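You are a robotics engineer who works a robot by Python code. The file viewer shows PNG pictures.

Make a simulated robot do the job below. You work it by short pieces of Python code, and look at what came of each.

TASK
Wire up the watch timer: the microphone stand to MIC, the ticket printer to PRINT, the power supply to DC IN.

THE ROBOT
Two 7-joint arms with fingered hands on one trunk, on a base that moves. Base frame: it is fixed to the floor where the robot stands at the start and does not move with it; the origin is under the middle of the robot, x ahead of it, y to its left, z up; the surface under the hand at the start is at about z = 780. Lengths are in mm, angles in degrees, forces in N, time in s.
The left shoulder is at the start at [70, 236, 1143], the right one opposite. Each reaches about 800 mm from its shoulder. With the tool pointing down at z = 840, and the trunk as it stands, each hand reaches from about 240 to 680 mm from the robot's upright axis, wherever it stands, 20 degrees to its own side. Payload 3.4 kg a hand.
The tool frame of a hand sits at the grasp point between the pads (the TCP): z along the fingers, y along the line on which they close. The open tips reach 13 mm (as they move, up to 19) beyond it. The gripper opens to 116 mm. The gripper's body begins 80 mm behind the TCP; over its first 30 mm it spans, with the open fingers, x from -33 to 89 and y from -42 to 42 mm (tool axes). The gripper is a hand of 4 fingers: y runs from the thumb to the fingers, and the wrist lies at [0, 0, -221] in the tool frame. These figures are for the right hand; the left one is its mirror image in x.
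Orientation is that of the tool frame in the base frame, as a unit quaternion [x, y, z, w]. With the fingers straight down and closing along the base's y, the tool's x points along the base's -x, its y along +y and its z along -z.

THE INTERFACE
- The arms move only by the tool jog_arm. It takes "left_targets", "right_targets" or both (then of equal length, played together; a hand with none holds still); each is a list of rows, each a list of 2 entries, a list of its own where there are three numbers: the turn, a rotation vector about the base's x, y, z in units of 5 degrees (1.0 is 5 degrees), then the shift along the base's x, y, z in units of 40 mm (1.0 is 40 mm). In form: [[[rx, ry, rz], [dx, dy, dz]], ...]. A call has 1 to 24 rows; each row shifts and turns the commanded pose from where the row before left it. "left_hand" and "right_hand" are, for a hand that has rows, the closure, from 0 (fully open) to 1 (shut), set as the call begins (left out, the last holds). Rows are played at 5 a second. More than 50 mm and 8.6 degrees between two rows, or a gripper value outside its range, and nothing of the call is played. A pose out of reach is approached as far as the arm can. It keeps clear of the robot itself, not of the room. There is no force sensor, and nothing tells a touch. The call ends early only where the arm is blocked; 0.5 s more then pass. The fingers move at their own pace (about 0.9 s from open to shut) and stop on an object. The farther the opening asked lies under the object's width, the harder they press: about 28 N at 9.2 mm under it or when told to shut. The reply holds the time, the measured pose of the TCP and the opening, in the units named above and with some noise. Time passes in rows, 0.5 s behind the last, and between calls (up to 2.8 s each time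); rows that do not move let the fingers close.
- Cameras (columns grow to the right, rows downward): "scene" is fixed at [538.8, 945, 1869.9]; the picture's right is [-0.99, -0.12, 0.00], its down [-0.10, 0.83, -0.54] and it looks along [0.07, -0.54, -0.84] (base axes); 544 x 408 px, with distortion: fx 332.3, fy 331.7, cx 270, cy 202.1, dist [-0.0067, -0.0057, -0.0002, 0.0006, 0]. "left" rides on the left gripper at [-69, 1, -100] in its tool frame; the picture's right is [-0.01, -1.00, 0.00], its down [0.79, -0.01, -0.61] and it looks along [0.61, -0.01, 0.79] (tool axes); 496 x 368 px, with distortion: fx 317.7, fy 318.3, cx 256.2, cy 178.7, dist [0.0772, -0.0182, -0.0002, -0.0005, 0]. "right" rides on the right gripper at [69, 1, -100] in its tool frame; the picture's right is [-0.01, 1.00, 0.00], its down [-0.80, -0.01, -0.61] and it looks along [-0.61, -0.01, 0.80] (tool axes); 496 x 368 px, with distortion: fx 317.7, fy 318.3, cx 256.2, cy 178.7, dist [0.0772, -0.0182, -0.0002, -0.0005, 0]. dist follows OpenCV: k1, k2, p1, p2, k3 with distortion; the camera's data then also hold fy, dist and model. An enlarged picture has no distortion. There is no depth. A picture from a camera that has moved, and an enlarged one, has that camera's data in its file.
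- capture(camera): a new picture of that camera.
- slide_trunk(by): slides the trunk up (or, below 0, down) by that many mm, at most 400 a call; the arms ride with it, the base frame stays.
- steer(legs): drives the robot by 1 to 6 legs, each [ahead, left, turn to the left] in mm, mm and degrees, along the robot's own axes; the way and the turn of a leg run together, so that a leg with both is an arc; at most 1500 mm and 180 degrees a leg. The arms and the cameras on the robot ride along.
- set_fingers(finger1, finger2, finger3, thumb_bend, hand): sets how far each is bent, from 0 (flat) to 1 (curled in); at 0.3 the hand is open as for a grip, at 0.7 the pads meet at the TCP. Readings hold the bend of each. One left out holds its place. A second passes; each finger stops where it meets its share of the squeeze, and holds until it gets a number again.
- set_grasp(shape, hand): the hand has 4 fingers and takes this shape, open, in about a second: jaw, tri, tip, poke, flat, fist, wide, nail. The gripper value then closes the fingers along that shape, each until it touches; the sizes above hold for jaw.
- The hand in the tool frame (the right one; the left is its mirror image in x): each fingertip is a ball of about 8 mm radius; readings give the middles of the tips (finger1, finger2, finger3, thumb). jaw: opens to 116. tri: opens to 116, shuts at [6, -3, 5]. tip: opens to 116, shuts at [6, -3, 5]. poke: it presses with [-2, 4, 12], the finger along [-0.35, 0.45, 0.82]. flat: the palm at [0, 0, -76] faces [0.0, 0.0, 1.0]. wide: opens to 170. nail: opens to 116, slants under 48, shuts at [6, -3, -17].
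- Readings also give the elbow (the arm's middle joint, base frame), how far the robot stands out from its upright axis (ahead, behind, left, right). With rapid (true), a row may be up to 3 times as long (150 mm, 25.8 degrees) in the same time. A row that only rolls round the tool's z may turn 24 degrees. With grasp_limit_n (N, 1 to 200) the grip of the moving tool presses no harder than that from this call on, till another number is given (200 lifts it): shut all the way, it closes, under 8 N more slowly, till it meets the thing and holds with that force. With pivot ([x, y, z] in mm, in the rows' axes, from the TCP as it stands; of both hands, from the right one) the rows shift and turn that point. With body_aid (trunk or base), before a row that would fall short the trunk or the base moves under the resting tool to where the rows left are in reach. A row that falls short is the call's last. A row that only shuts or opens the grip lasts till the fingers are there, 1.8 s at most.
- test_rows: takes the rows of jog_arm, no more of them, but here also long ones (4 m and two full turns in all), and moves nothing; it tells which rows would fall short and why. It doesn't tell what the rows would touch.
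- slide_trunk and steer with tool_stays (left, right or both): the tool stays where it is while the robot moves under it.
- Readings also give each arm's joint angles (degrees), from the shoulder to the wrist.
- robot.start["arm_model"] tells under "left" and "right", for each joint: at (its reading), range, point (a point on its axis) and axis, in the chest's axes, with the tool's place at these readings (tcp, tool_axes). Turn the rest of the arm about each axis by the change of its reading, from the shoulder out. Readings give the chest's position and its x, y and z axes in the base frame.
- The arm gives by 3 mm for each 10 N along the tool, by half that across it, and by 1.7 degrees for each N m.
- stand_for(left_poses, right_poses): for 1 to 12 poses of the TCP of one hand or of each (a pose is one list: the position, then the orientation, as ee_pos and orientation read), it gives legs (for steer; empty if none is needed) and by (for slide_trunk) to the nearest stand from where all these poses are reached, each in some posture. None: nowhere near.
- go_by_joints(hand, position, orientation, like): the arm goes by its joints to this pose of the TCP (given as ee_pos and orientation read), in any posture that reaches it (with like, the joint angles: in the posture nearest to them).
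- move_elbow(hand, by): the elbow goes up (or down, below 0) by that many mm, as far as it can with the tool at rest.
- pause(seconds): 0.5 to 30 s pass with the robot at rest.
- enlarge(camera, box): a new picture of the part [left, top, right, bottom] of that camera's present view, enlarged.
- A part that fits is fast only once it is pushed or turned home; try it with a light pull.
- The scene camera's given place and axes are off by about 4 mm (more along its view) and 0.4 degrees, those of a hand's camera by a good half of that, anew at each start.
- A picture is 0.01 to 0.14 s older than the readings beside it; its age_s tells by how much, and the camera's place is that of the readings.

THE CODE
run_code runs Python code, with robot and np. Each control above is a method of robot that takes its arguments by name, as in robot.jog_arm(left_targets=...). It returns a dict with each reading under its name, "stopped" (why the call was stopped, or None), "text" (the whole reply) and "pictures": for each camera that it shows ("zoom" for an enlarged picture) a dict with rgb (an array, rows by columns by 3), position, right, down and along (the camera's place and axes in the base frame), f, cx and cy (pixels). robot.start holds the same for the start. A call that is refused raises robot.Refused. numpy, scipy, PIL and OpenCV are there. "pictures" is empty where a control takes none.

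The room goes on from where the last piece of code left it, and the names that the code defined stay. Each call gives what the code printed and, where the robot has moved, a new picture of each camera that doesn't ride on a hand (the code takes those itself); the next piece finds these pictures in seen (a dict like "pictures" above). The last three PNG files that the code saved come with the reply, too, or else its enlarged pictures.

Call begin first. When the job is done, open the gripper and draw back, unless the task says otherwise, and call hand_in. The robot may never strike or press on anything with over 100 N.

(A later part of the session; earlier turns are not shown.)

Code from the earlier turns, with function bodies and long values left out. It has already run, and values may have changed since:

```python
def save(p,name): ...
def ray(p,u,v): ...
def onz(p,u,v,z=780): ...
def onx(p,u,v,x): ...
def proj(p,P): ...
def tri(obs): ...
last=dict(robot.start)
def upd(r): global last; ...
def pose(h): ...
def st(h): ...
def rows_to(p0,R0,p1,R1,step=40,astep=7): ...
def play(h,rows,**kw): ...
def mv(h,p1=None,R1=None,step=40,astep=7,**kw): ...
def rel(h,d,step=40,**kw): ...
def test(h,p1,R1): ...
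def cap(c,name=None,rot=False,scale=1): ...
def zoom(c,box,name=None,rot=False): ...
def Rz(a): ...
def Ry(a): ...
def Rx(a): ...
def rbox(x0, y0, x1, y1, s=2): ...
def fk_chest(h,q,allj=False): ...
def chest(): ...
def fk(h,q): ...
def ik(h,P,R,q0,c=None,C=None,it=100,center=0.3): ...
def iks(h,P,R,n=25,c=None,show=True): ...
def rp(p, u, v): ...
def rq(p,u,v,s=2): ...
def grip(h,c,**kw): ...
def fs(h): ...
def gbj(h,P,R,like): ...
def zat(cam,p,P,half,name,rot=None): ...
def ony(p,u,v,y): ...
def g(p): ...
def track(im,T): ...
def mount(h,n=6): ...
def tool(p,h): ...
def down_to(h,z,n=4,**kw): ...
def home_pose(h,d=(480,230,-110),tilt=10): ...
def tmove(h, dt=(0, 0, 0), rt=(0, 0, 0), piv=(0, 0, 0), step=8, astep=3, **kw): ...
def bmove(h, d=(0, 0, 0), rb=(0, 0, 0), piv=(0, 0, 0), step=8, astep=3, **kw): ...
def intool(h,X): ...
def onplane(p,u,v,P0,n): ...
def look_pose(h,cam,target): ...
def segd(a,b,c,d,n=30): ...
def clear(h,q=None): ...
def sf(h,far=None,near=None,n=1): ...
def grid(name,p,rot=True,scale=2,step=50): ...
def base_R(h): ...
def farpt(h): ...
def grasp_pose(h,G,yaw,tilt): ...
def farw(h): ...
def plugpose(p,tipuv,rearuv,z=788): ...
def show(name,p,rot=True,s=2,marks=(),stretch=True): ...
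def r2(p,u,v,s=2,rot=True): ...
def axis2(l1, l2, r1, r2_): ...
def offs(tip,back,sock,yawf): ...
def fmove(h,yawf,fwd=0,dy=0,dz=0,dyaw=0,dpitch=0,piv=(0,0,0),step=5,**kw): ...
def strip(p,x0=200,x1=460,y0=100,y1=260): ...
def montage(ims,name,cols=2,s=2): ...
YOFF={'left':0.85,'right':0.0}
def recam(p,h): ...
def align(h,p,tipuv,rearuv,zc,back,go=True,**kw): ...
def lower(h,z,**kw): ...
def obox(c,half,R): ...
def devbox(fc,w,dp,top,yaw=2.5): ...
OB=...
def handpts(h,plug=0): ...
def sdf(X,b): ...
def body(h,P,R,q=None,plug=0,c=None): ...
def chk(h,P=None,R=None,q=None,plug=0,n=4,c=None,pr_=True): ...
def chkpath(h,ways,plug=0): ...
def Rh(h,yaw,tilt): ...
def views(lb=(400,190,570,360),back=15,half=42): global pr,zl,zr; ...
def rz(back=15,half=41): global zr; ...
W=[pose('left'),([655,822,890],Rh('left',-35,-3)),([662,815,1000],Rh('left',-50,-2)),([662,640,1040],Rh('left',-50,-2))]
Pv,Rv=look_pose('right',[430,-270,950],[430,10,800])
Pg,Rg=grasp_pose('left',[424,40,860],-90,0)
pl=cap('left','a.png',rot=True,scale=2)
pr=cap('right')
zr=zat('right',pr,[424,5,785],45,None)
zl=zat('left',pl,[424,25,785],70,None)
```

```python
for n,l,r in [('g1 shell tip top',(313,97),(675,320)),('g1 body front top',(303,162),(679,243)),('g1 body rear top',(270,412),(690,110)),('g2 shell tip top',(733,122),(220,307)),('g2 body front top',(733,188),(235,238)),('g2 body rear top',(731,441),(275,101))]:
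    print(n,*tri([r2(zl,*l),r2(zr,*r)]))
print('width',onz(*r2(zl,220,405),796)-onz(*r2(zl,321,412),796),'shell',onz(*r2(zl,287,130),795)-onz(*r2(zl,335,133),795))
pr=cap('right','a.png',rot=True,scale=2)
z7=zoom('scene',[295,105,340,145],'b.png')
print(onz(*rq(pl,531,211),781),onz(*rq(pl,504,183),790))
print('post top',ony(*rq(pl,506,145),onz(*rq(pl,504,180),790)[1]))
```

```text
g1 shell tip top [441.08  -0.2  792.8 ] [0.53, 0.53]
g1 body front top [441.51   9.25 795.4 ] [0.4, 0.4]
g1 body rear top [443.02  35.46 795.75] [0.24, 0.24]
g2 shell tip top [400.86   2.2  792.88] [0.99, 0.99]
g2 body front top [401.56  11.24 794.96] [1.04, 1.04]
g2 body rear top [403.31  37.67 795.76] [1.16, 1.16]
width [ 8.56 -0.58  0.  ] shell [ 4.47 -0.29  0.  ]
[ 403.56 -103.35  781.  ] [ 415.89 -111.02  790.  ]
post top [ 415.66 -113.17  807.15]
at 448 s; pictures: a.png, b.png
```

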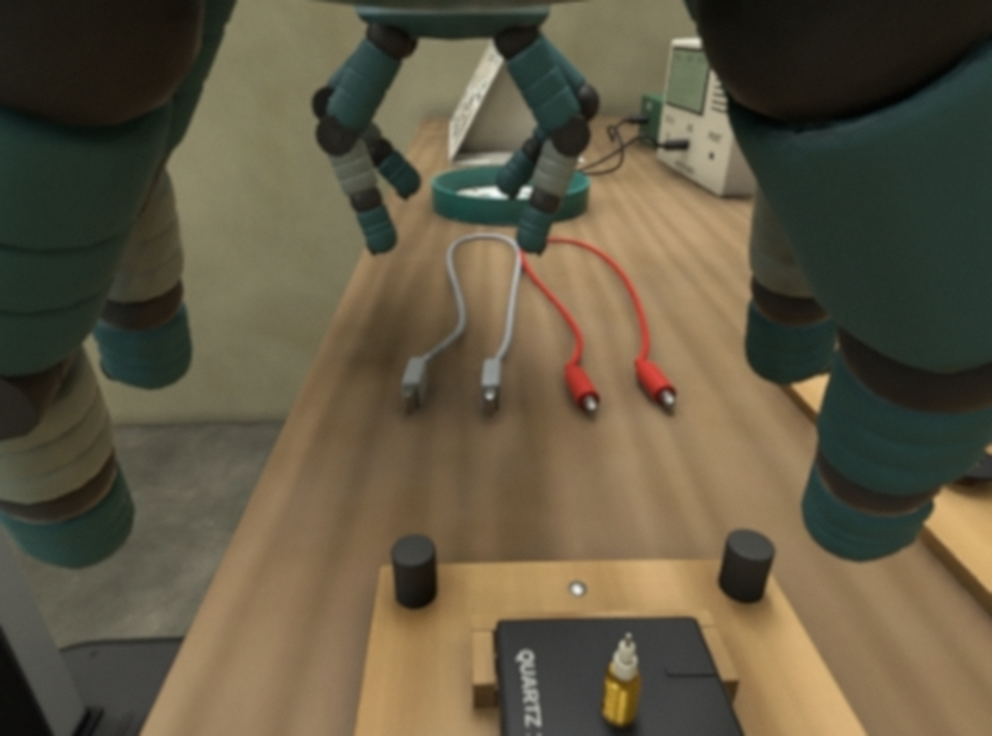

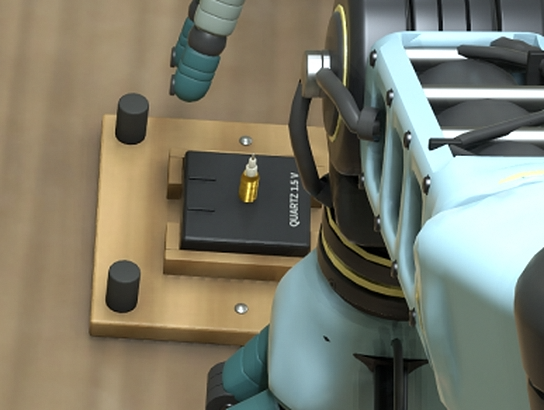

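```python
print('spindle',*tri([rq(pr,629,634),(z7,252,156)]))
OB['holder']=obox([462,-162,795],[60,60,15],Rz(1.7)); OB['spindle']=obox([463,-162,810],[5,5,25],Rz(0))
Pg,Rg=grasp_pose('left',[470,200,980],-60,10); mv('left',Pg,Rg,step=30)
rel('right',[0,0,30])
upd(robot.set_grasp(shape='nail',hand='right')); grip('right',0.6); upd(robot.pause(seconds=0.5))
sf('right',far=0.645); upd(robot.pause(seconds=1.5)); fs('right')
Pg,Rg=grasp_pose('right',[441.7,12.5,792],86.7,15); chk('right',Pg,Rg)
mv('right',Pg+[0,0,90],Rg,step=25); mv('right',Pg+[0,0,25],Rg,step=15); st('right'); print(farw('right'))
zr=zoom('right',rbox(340,250,620,530)); show('a.png',zr)
```

```text
spindle [ 469.34 -172.08  831.74] [1.81, 1.81]
right fingers gap 41.0 bend [0.59, 0.64, 0.64, 0.48] tips [[18.9, 27.7, -14.2], [-19.1, 17.3, 5.0], [-18.1, -16.8, 4.4], [18.6, -27.3, -14.0]]
[(45, 'spindle', 'cam'), (46, 'holder', 'cam'), (49, 'holder', 'npip'), (54, 'holder', 'nprox')]
right t 461.1 pos [437.  -10.3 816.9] x [-0.05 -0.96 -0.26] y [-1.    0.05 -0.  ] z [ 0.02  0.26 -0.97] gap 41.0 
  J [39.6, 42.7, -79.6, 95.1, 59.1, -56.8, -124.5] elbow [261.9, -288.0, 1155.3] base [45.7, 112.3, -0.1] chestz 1319.9
[438.01   9.24 817.32]
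at 461 s; pictures: scene, a.png
```

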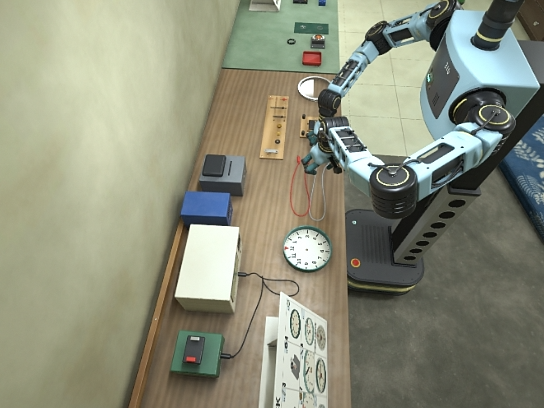

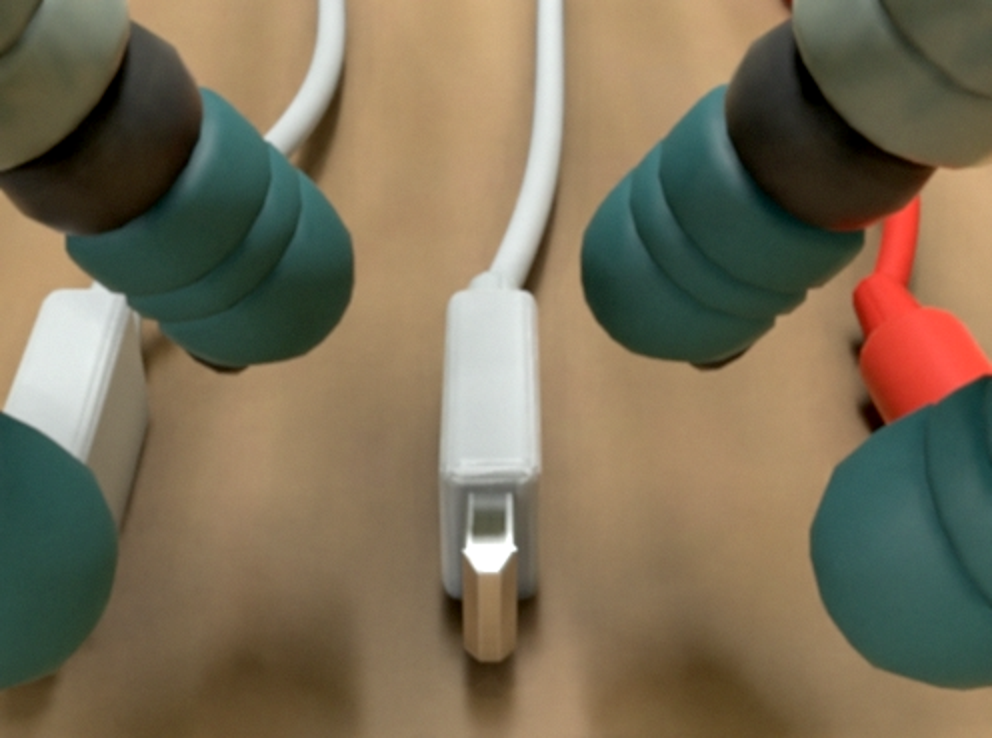

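```python
m=onz(*r2(tool(zr,'right'),467.5,268),4.7); print('mid in tool',m)
YOFF['right']=m[1]
q=recam(zr,'right'); a=onz(*r2(q,490,466),796); b=onz(*r2(q,493,294),796); print(a,b)
align('right',zr,(493,294),(490,466),796,3.2)
sf('right',far=0.652)
lower('right',792.3,grasp_limit_n=14)
zr=zoom('right',rbox(340,210,620,490)); show('a.png',zr)
```

```text
mid in tool [-18.33   2.57   4.7 ]
[439.74   8.17 796.  ] [441.5   34.01 796.  ]
len 25.9 yaw 86.1 dyaw -0.9 shift [1.95 2.12 0.  ] G [439.96  11.36 796.  ]
far [441.37  11.22 792.85]
at 465 s; pictures: scene, a.png
```

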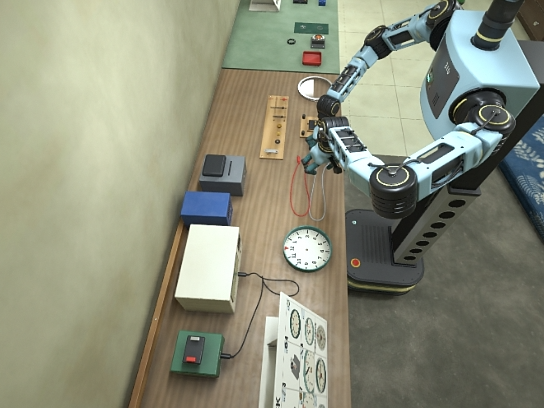

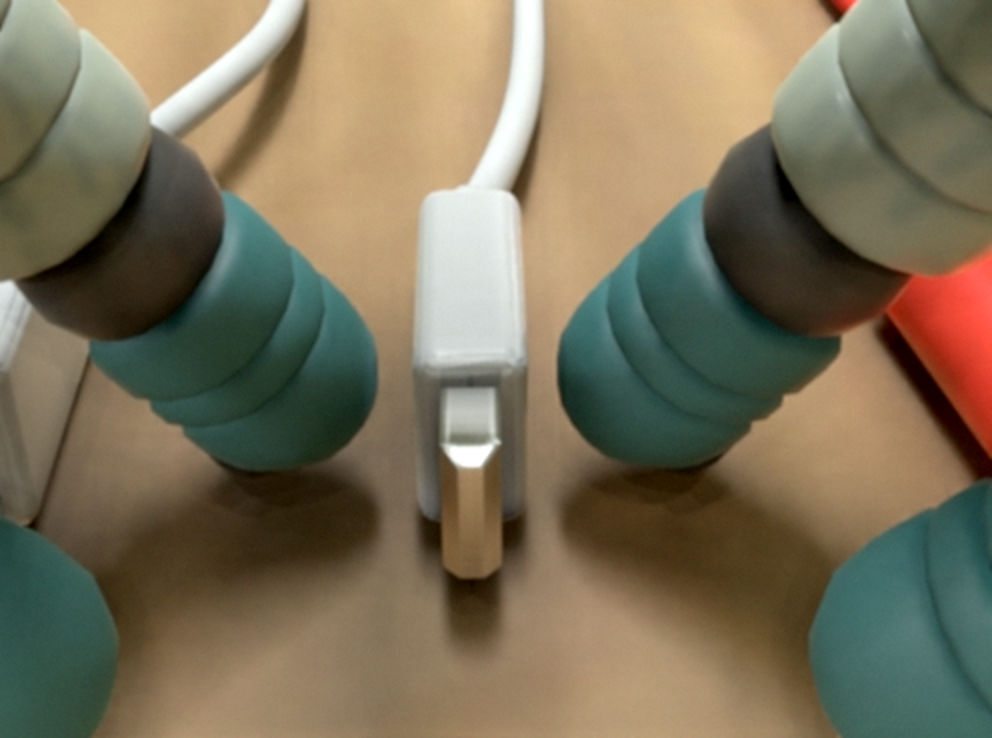

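```python
rel('right',[0,1,-1.2])
sf('right',far=0.72); fs('right')
zr=zoom('right',rbox(340,210,620,490)); show('a.png',zr)
rel('right',[0,10,40],step=8); fs('right')
zr=zoom('right',rbox(340,210,620,490)); show('b.png',zr)
```

```text
right fingers gap 41.0 bend [0.59, 0.68, 0.68, 0.48] tips [[18.9, 27.7, -14.2], [-18.6, 11.1, 4.1], [-18.7, -11.9, 3.9], [18.6, -27.3, -14.0]]
right fingers gap 41.0 bend [0.59, 0.68, 0.68, 0.48] tips [[18.9, 27.7, -14.2], [-18.6, 11.1, 4.1], [-18.7, -11.9, 3.9], [18.6, -27.3, -14.0]]
at 468 s; pictures: scene, a.png, b.png
```

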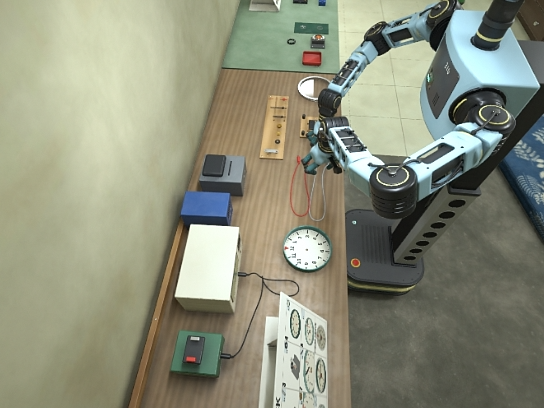

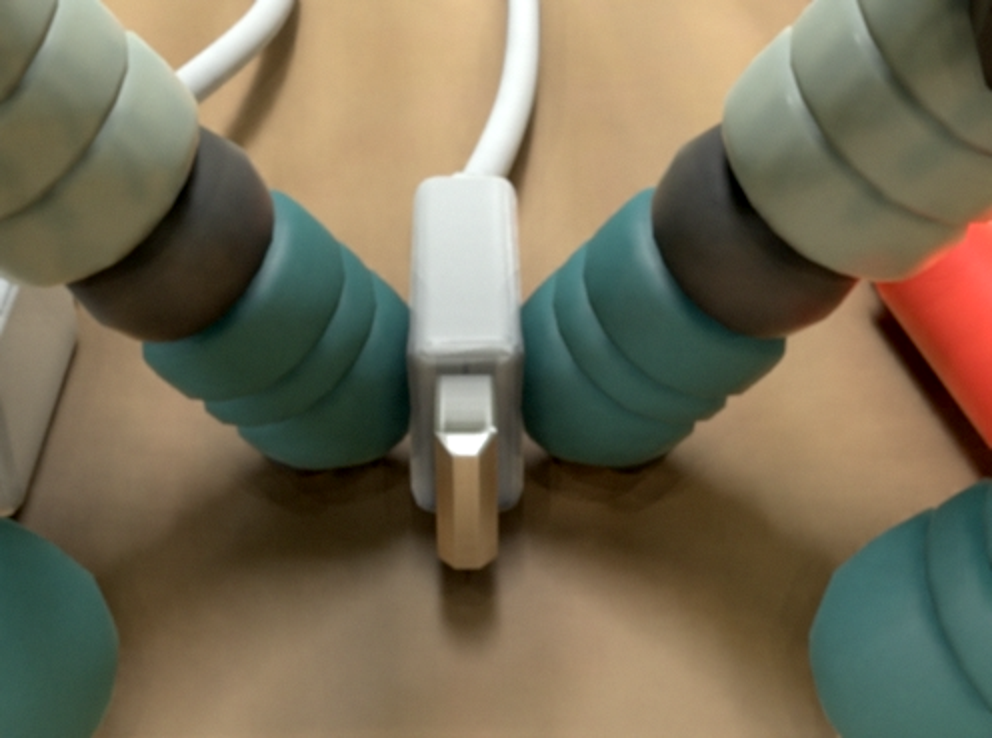

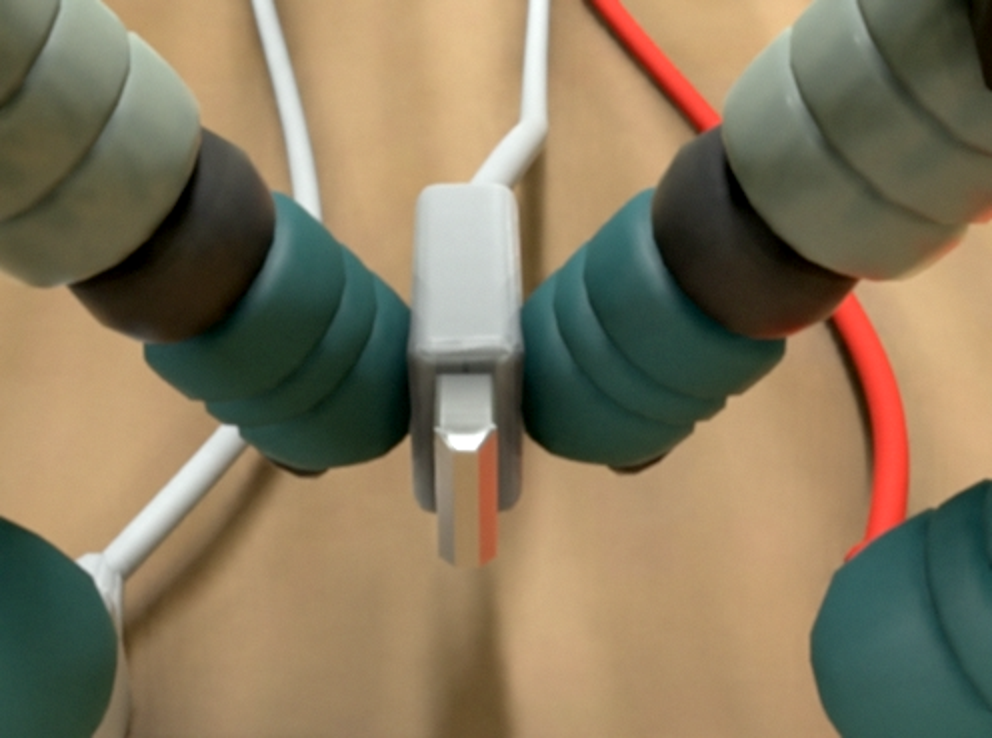

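```python
P,R=pose('right')
a=Rz(-93.9).apply([1,0,0])
Rp=Rz(-93.9)   # plug frame: x along the plug to its tip, z the wide way (up now)
Op=farw('right')+4*a-[0,0,3.3]
G_R=Rp.inv()*R; G_P=Rp.inv().apply(P-Op)   # right tool in the plug frame
def giver_pose(O,psi,roll):
    Rq=Rz(psi)*Rx(roll); return np.array(O,float)+Rq.apply(G_P),Rq*G_R
def hh(Pl,Rl,Pr,Rr,ql=None,qr=None):
    X,r,N=body('left',Pl,Rl,ql);Y,s,M=body('right',Pr,Rr,qr)
    D=np.linalg.norm(X[:,None]-Y[None],axis=2)-r[:,None]-s[None]
    out=[];
    for k in np.argsort(D,axis=None)[:40]:
        i,j=np.unravel_index(k,D.shape)
        if not any(o[1:]==(N[i],M[j]) for o in out): out.append((round(float(D[i,j]),1),N[i],M[j]))
    print(out[:5])
for psi in (-90,-60,-30):
    O=np.array([540,60,920.])
    Pr,Rr=giver_pose(O,psi,90); print(psi,'giver z',Rr.apply([0,0,1]))
    Pl,Rl=grasp_pose('left',O-Rz(psi).apply([21,0,0]),psi,22)
    qr=ik('right',Pr,Rr,last['right_joint angles']);ql=ik('left',Pl,Rl,last['left_joint angles'])
    print(qr[0].round(0),round(qr[2]),ql[0].round(0),round(ql[2])); hh(Pl,Rl,Pr,Rr,ql[0],qr[0])
    test('right',Pr,Rr)
```

```text
-90 giver z [0.97 0.26 0.  ]
[ 14.  29. -71.  85. -88. -51. -55.] 52 [  59.   19.  -81.   73.   77.  -63. -130.] 42
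[(5.3, 'ftip', 'ftip'), (13.0, 'fdip', 'fdip'), (16.7, 'fdip', 'ftip'), (17.1, 'fpip', 'fpip'), (18.1, 'ftip', 'fdip')]
every row is in reach
right fingertips at the last pose, as now bent (base frame): [[528.0, 23.0, 892.0], [537.0, 65.0, 909.0], [536.0, 65.0, 931.0], [528.0, 23.0, 948.0]]
-60 giver z [0.71 0.71 0.  ]
[  -6.    7.  -11.   78.  -58.   40. -121.] 30 [ 53.  23. -79.  89.  55. -63. -85.] 46
[(5.3, 'ftip', 'ftip'), (13.0, 'fdip', 'fdip'), (16.7, 'fdip', 'ftip'), (17.1, 'fpip', 'fpip'), (18.1, 'ftip', 'fdip')]
every row is in reach
right fingertips at the last pose, as now bent (base frame): [[548.0, 23.0, 892.0], [535.0, 63.0, 909.0], [534.0, 62.0, 931.0], [548.0, 23.0, 948.0]]
-30 giver z [0.26 0.97 0.  ]
[  26.   21.  -41.   46.  -37.   66. -124.] 44 [ 51.  18. -82.  93.  37. -71. -43.] 41
[(5.3, 'ftip', 'ftip'), (13.0, 'fdip', 'fdip'), (16.7, 'fdip', 'ftip'), (17.1, 'fpip', 'fpip'), (18.1, 'ftip', 'fdip')]
every row is in reach
right fingertips at the last pose, as now bent (base frame): [[567.0, 32.0, 892.0], [535.0, 60.0, 909.0], [535.0, 59.0, 931.0], [567.0, 32.0, 948.0]]
at 468 s; pictures: scene
```

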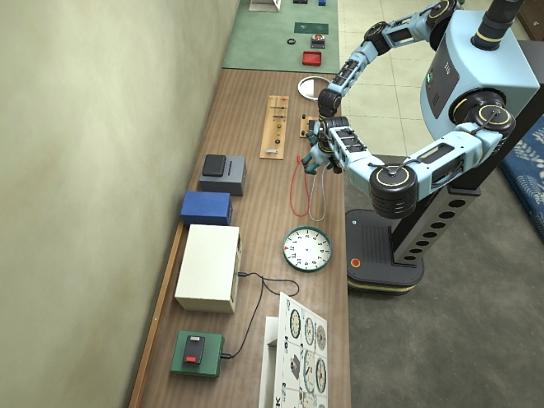

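```python
PSI=-75; O=np.array([540,70,920.])
rel('right',[30,20,70],step=15)
mv('right',*giver_pose(O,PSI,90),step=15,astep=6); st('right'); fs('right')
sf('left',far=0.6)
Pl,Rl=grasp_pose('left',O-Rz(PSI).apply([35,0,0])+[0,0,35],PSI,22)
mv('left',Pl+Rz(PSI).apply([-30,0,30]),Rl,step=20); mv('left',Pl,Rl,step=10); st('left')
hh(*pose('left'),*pose('right'),last['left_joint angles'],last['right_joint angles'])
zl=zoom('left',rbox(300,230,660,590)); show('a.png',zl)
zr=zoom('right',rbox(300,150,660,510)); show('b.png',zr)
```

```text
right t 473.4 pos [541.   53.  921.2] x [ 0.5  -0.87 -0.  ] y [ 0.    0.01 -1.  ] z [0.87 0.5  0.01] gap 40.9 
  J [15.7, 34.5, -69.4, 84.6, -105.9, -38.1, -36.7] elbow [189.9, -254.8, 1092.7] base [45.7, 112.3, -0.1] chestz 1319.5
right fingers gap 40.9 bend [0.59, 0.68, 0.68, 0.48] tips [[18.9, 27.7, -14.2], [-19.3, 10.2, 4.1], [-18.7, -11.9, 3.9], [18.6, -27.3, -14.0]]
left t 477.0 pos [526.3 121.5 953.5] x [ 0.23 -0.9   0.38] y [-0.97 -0.25 -0.  ] z [ 0.1  -0.37 -0.93] gap 39.5 
  J [78.0, 28.6, -102.9, 91.8, 82.6, -49.9, -101.5] elbow [359.2, 457.5, 1261.9] base [45.7, 112.3, -0.1] chestz 1318.9
[(18.0, 'ftip', 'fdip'), (21.5, 'ftip', 'ftip'), (27.7, 'fdip', 'fpip'), (28.3, 'fdip', 'fdip'), (32.1, 'ftip', 'fpip')]
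at 477 s; pictures: scene, a.png, b.png
```

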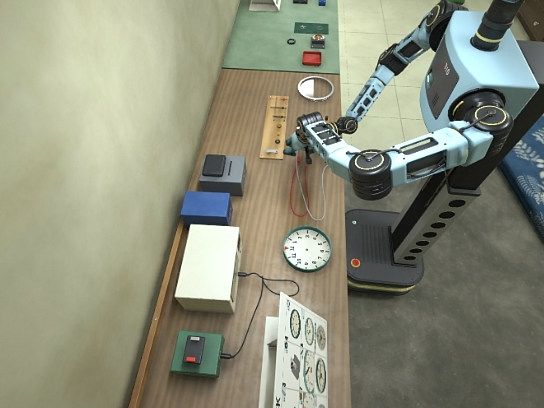

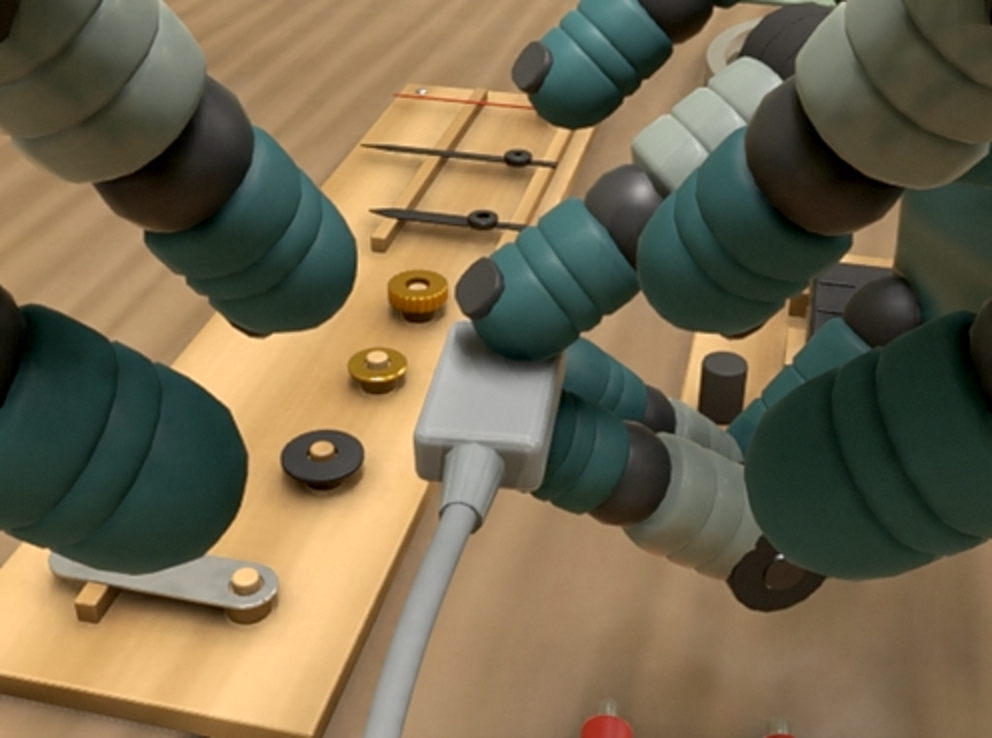

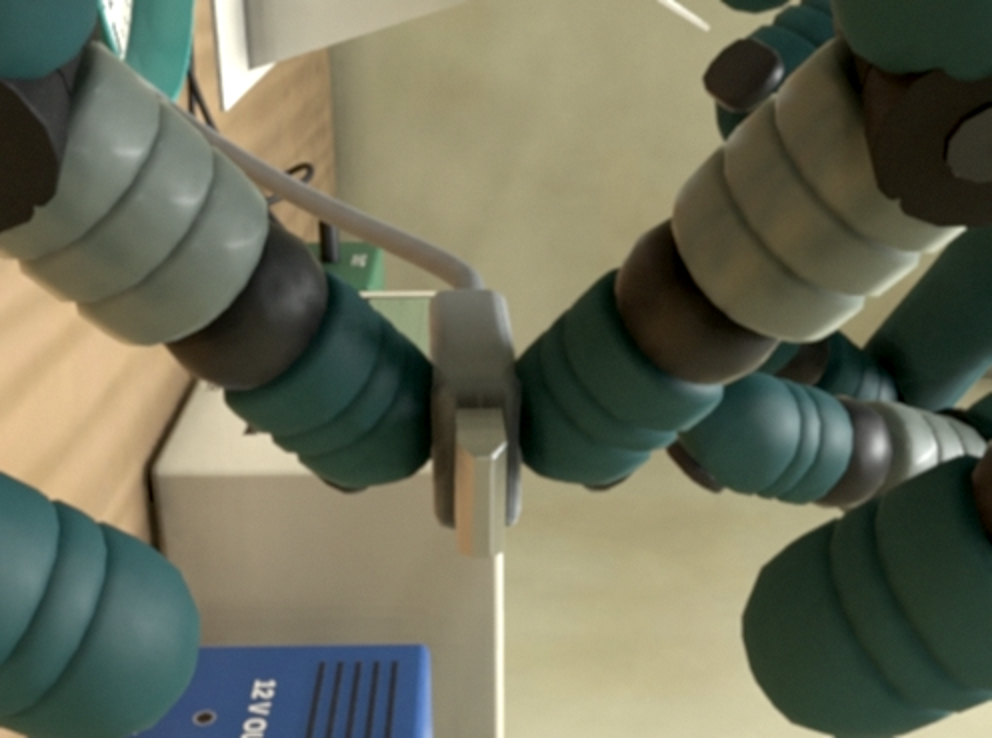

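```python
zc=farw('right')[2]; print(farw('right'))
q=recam(zl,'left')
c1=onz(*r2(q,417,432),zc+3.5);c2=onz(*r2(q,541,444),zc+3.5);c3=onz(*r2(q,457,324),zc+4);print(c1,c2,c3,np.linalg.norm(c1-c2),np.linalg.norm(c1-c3))
d=c3-c1;d[2]=0;d/=np.linalg.norm(d);yaw=np.degrees(np.arctan2(d[1],d[0]));print('yaw',yaw, np.degrees(np.arctan2(*(c1-c2)[[1,0]]))-90)
G=(c1+c2)/2+d*5.5; G[2]=zc-0.5; print(G)
Pl,Rl=grasp_pose('left',G,yaw,22)
hh(Pl,Rl,*pose('right'))
mv('left',Pl-d*12+[0,0,15],Rl,step=8,astep=3); print(farw('left'))
mv('left',Pl-d*5,Rl,step=5); print(farw('left'))
zl=zoom('left',rbox(340,210,620,490)); show('a.png',zl)
zr=zoom('right',rbox(300,150,660,510)); show('b.png',zr)
```

```text
[535.78  71.31 921.3 ]
[543.73  95.38 924.8 ] [528.43  93.81 924.8 ] [546.05  70.25 925.3 ] 15.381537517376934 25.23958942575122
yaw -84.73734455465953 -84.12808805088615
[536.59  89.12 920.8 ]
[(5.8, 'ftip', 'ftip'), (16.6, 'fdip', 'fdip'), (17.7, 'fdip', 'ftip'), (19.4, 'ftip', 'fdip'), (24.9, 'fpip', 'fpip')]
[535.89 103.23 936.18]
[535.3   94.49 919.81]
at 479 s; pictures: scene, a.png, b.png
```

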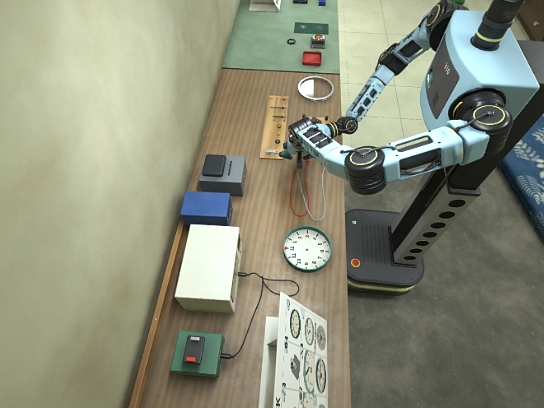

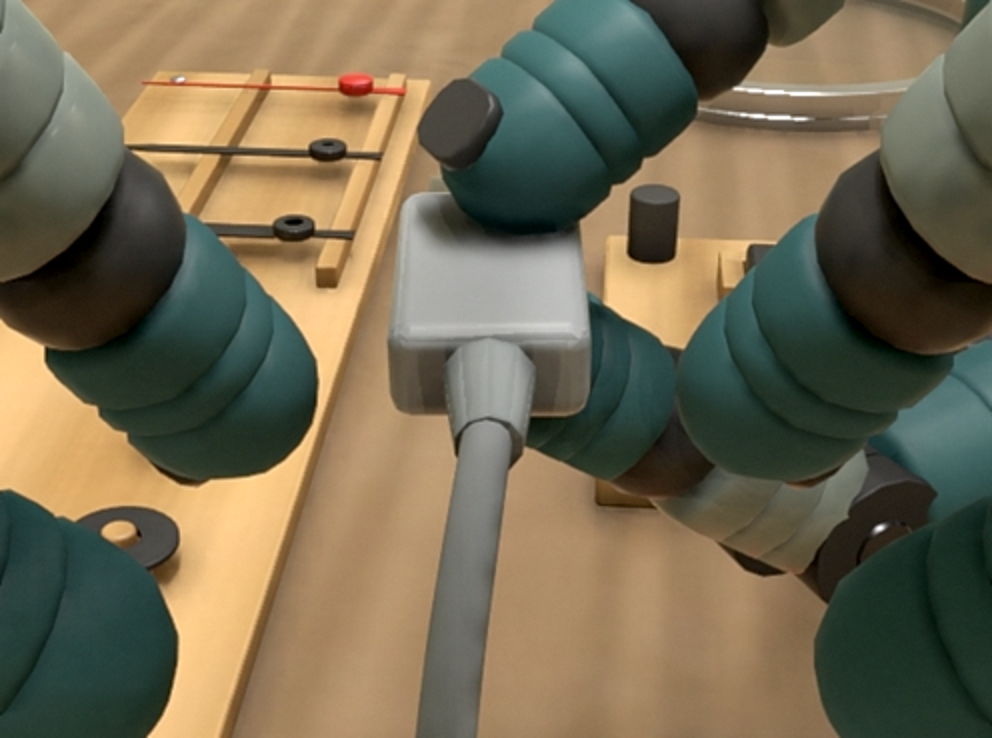

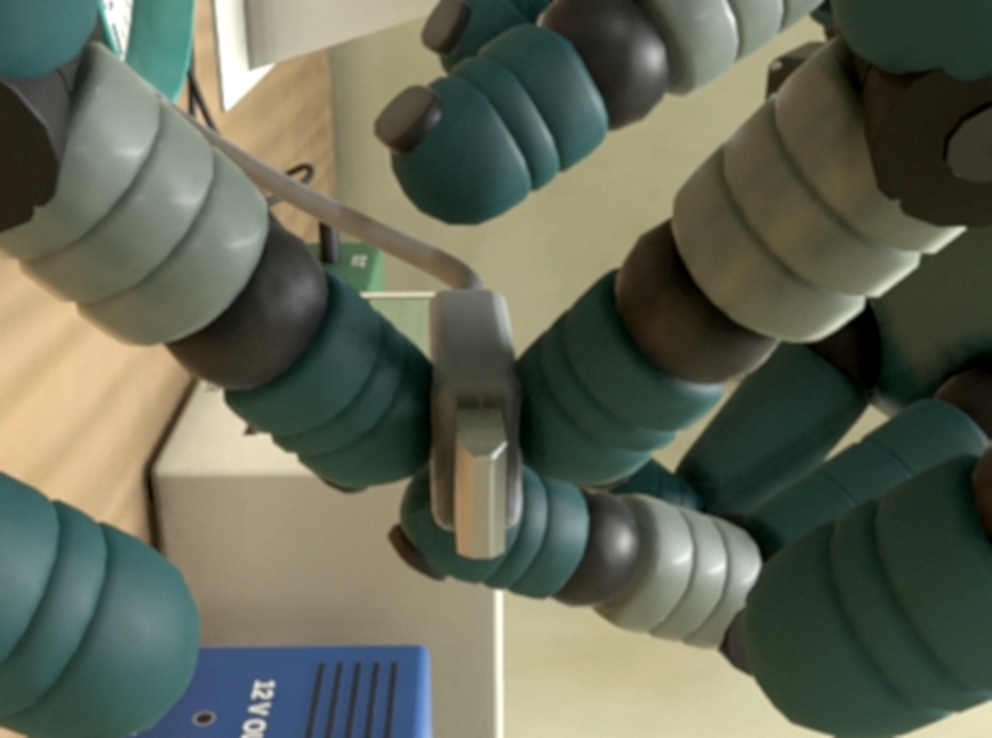

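```python
fmove('left',yaw,7.3,0.55,-0.3,step=3,grasp_limit_n=200)
zr=zoom('right',rbox(300,150,660,510)); show('c.png',zr)
sf('left',far=0.74); fs('left')
zl=zoom('left',rbox(340,210,620,490)); show('a.png',zl)
zr=zoom('right',rbox(300,150,660,510)); show('b.png',zr)
```

```text
left fingers gap 39.5 bend [0.59, 0.66, 0.66, 0.48] tips [[-18.8, 26.4, -13.9], [19.1, 13.6, 4.0], [18.3, -14.6, 5.3], [-18.9, -26.4, -14.3]]
at 481 s; pictures: scene, c.png, a.png, b.png
```

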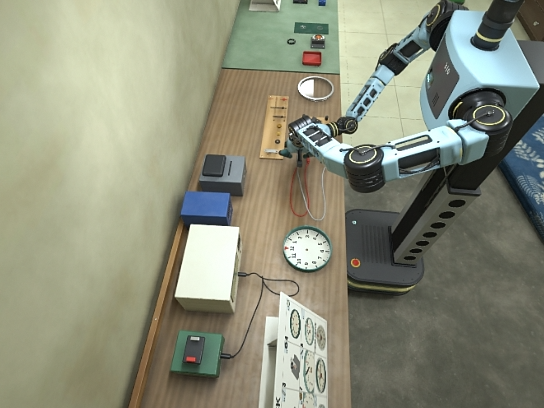

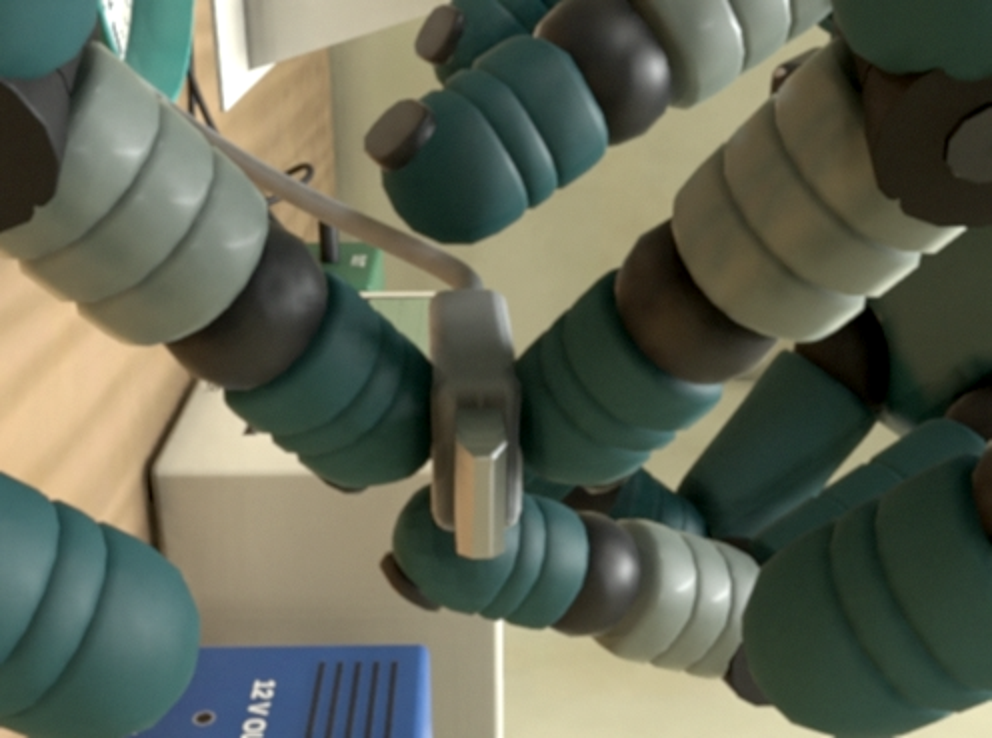

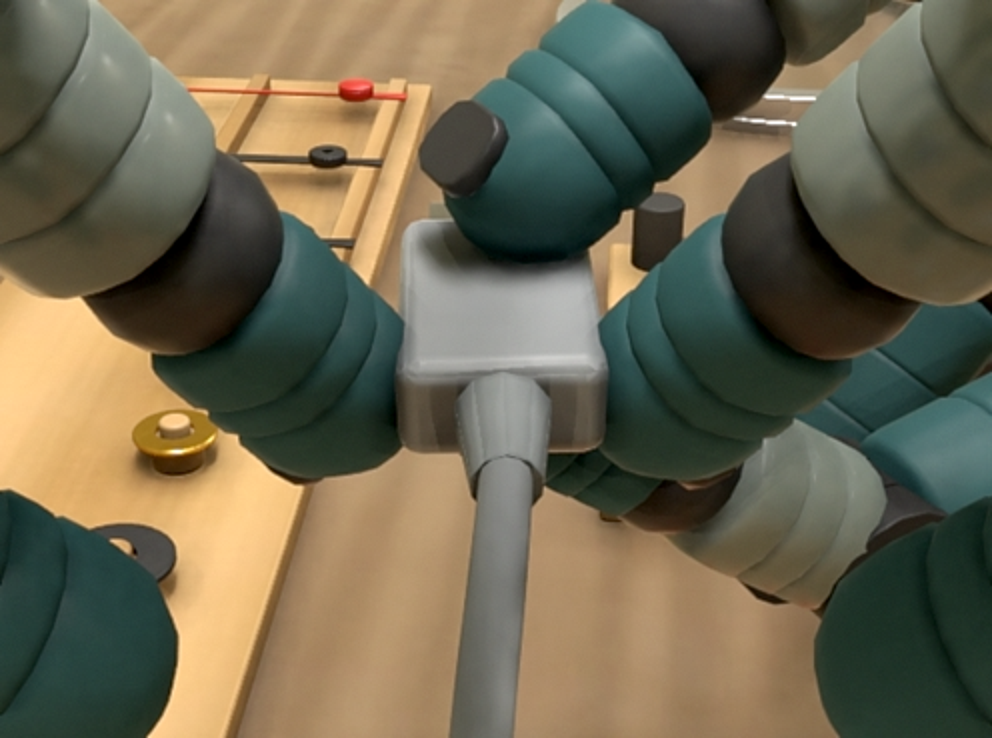

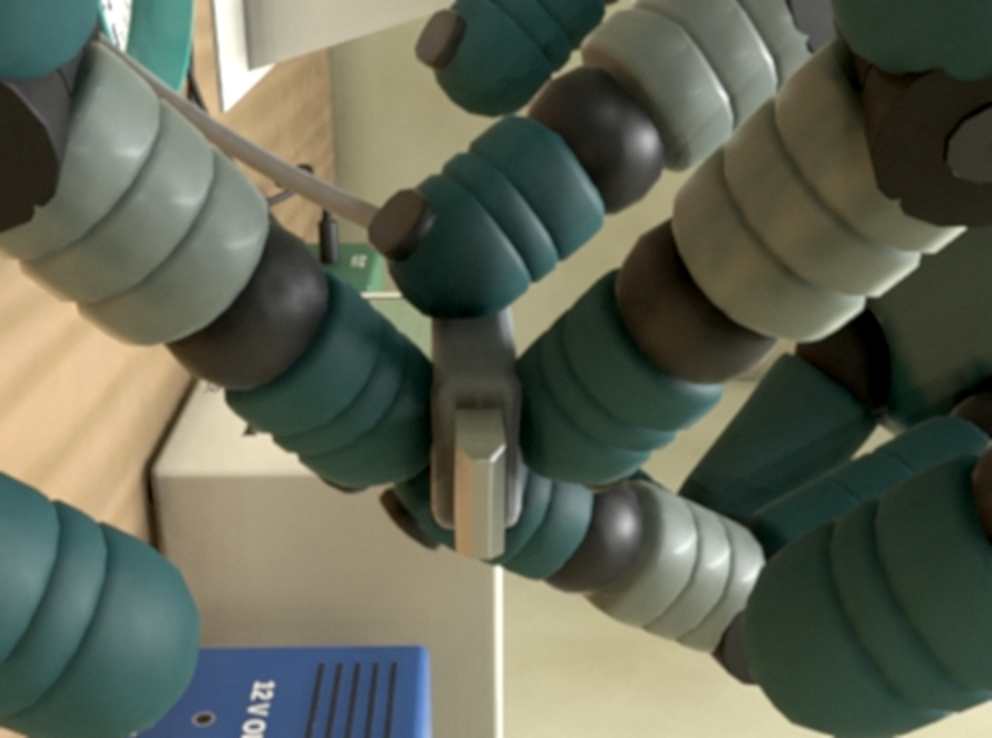

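```python
sf('right',far=0.6)
tmove('right',[15,0,-45],step=10)
zl=zoom('left',rbox(340,210,620,490)); show('a.png',zl)
P,R=pose('right'); mv('right',[520,-110,930],Rh('right',70,30),step=20,astep=7)
sf('right',far=0.3,near=0.3)
upd(robot.steer(legs=[[160,-60,0]],tool_stays='left')); upd(robot.pause(seconds=0.5)); st('left'); st('right'); fs('left')
zl=zoom('left',rbox(340,210,620,490)); show('b.png',zl)
```

```text
left t 494.5 pos [533.9 107.  916.4] x [ 0.08 -0.93  0.37] y [-1.   -0.09 -0.  ] z [ 0.03 -0.37 -0.93] gap 39.5 
  J [73.3, 44.4, -112.3, 121.1, 60.4, -46.9, -90.2] elbow [475.6, 459.9, 1247.1] base [201.8, 55.4, 0.0] chestz 1319.1
right t 494.5 pos [ 679.5 -169.4  929.5] x [-0.29 -0.81 -0.5 ] y [-0.94  0.34 -0.  ] z [ 0.17  0.47 -0.86] gap 110.5 
  J [69.0, 64.1, -99.3, 97.6, 100.4, -39.9, -138.1] elbow [412.4, -415.4, 1262.3] base [201.8, 55.4, 0.0] chestz 1319.1
left fingers gap 39.5 bend [0.59, 0.66, 0.66, 0.48] tips [[-18.8, 26.4, -13.9], [18.5, 14.1, 5.6], [19.0, -14.5, 4.0], [-18.9, -26.4, -14.3]]
at 494 s; pictures: scene, a.png, b.png
```

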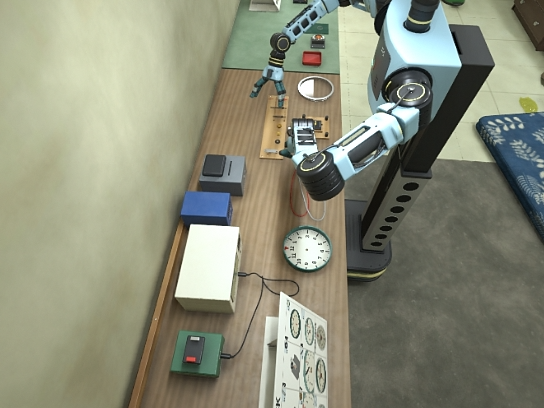

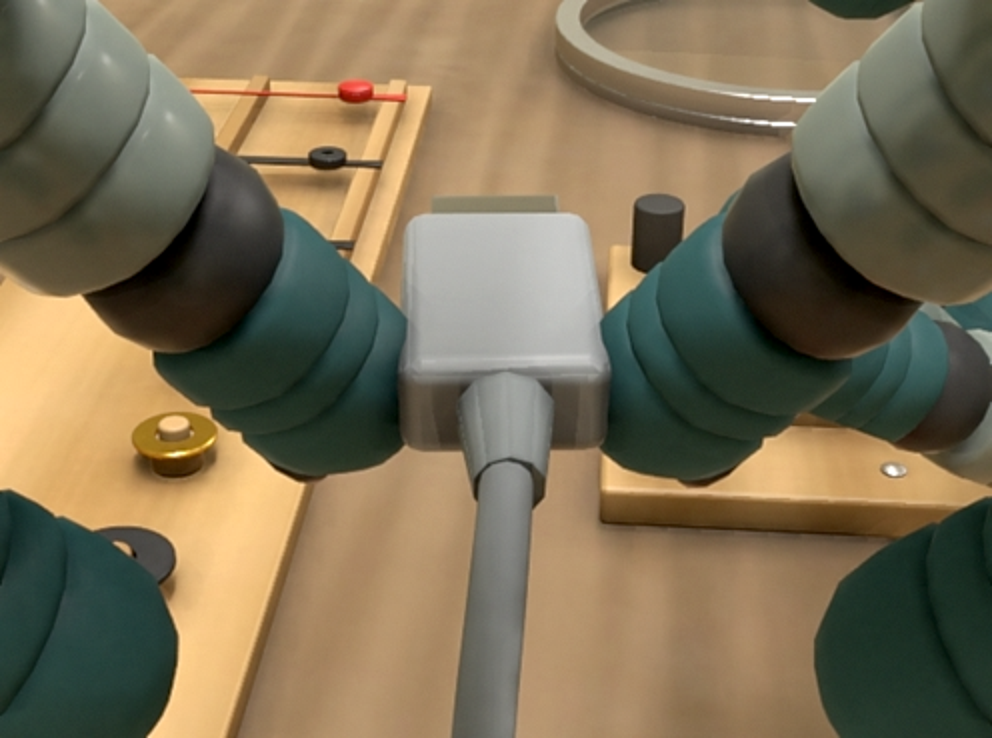

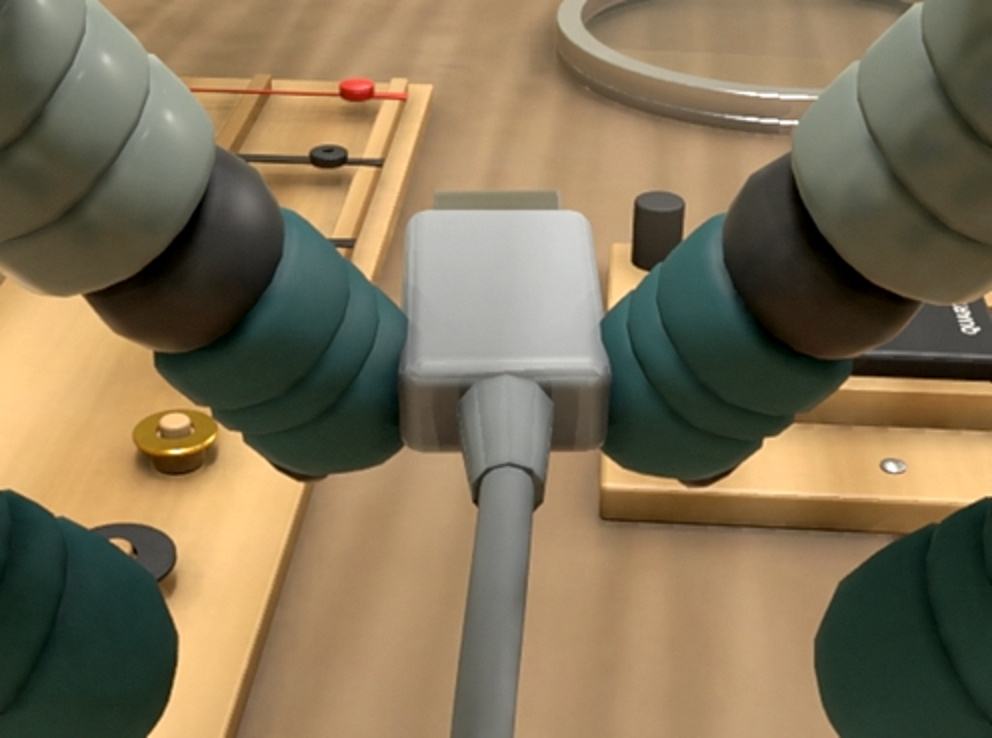

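```python
YF=2.0; sk=np.array([739.5,174,819.7])
Pg,Rg=grasp_pose('left',sk-Rz(YF).apply([48,0,0]),YF-1,20); chk('left',Pg,Rg,plug=34)
mv('left',Pg+[-45,-10,70],Rg,step=15,astep=6); mv('left',Pg,Rg,step=12); chk('left')
Pv,Rv=look_pose('right',[672,-95,880],sk+[-10,0,0]); print(Pv); chk('right',Pv,Rv); hh(*pose('left'),Pv,Rv)
mv('right',Pv,Rv,step=20); pr=cap('right','c.png',rot=True,scale=2)
views((390,200,570,400),15,41)
```

```text
[(14, 'printer', 'plug'), (38, 'printer', 'ftip'), (42, 'printer', 'fdip'), (47, 'printer', 'fpip')]
[(38, 'printer', 'ftip'), (42, 'printer', 'fdip'), (47, 'printer', 'fpip'), (56, 'printer', 'fprox')]
[697.48  19.44 848.13]
[(69, 'printer', 'ftip'), (78, 'printer', 'fdip'), (93, 'printer', 'fpip'), (107, 'printer', 'fprox')]
[(60.2, 'npip', 'fdip'), (61.5, 'npip', 'ftip'), (62.9, 'fpip', 'ftip'), (69.3, 'fpip', 'fdip'), (70.0, 'npip', 'fpip')]
at 504 s; pictures: scene, c.png, a.png, b.png
```

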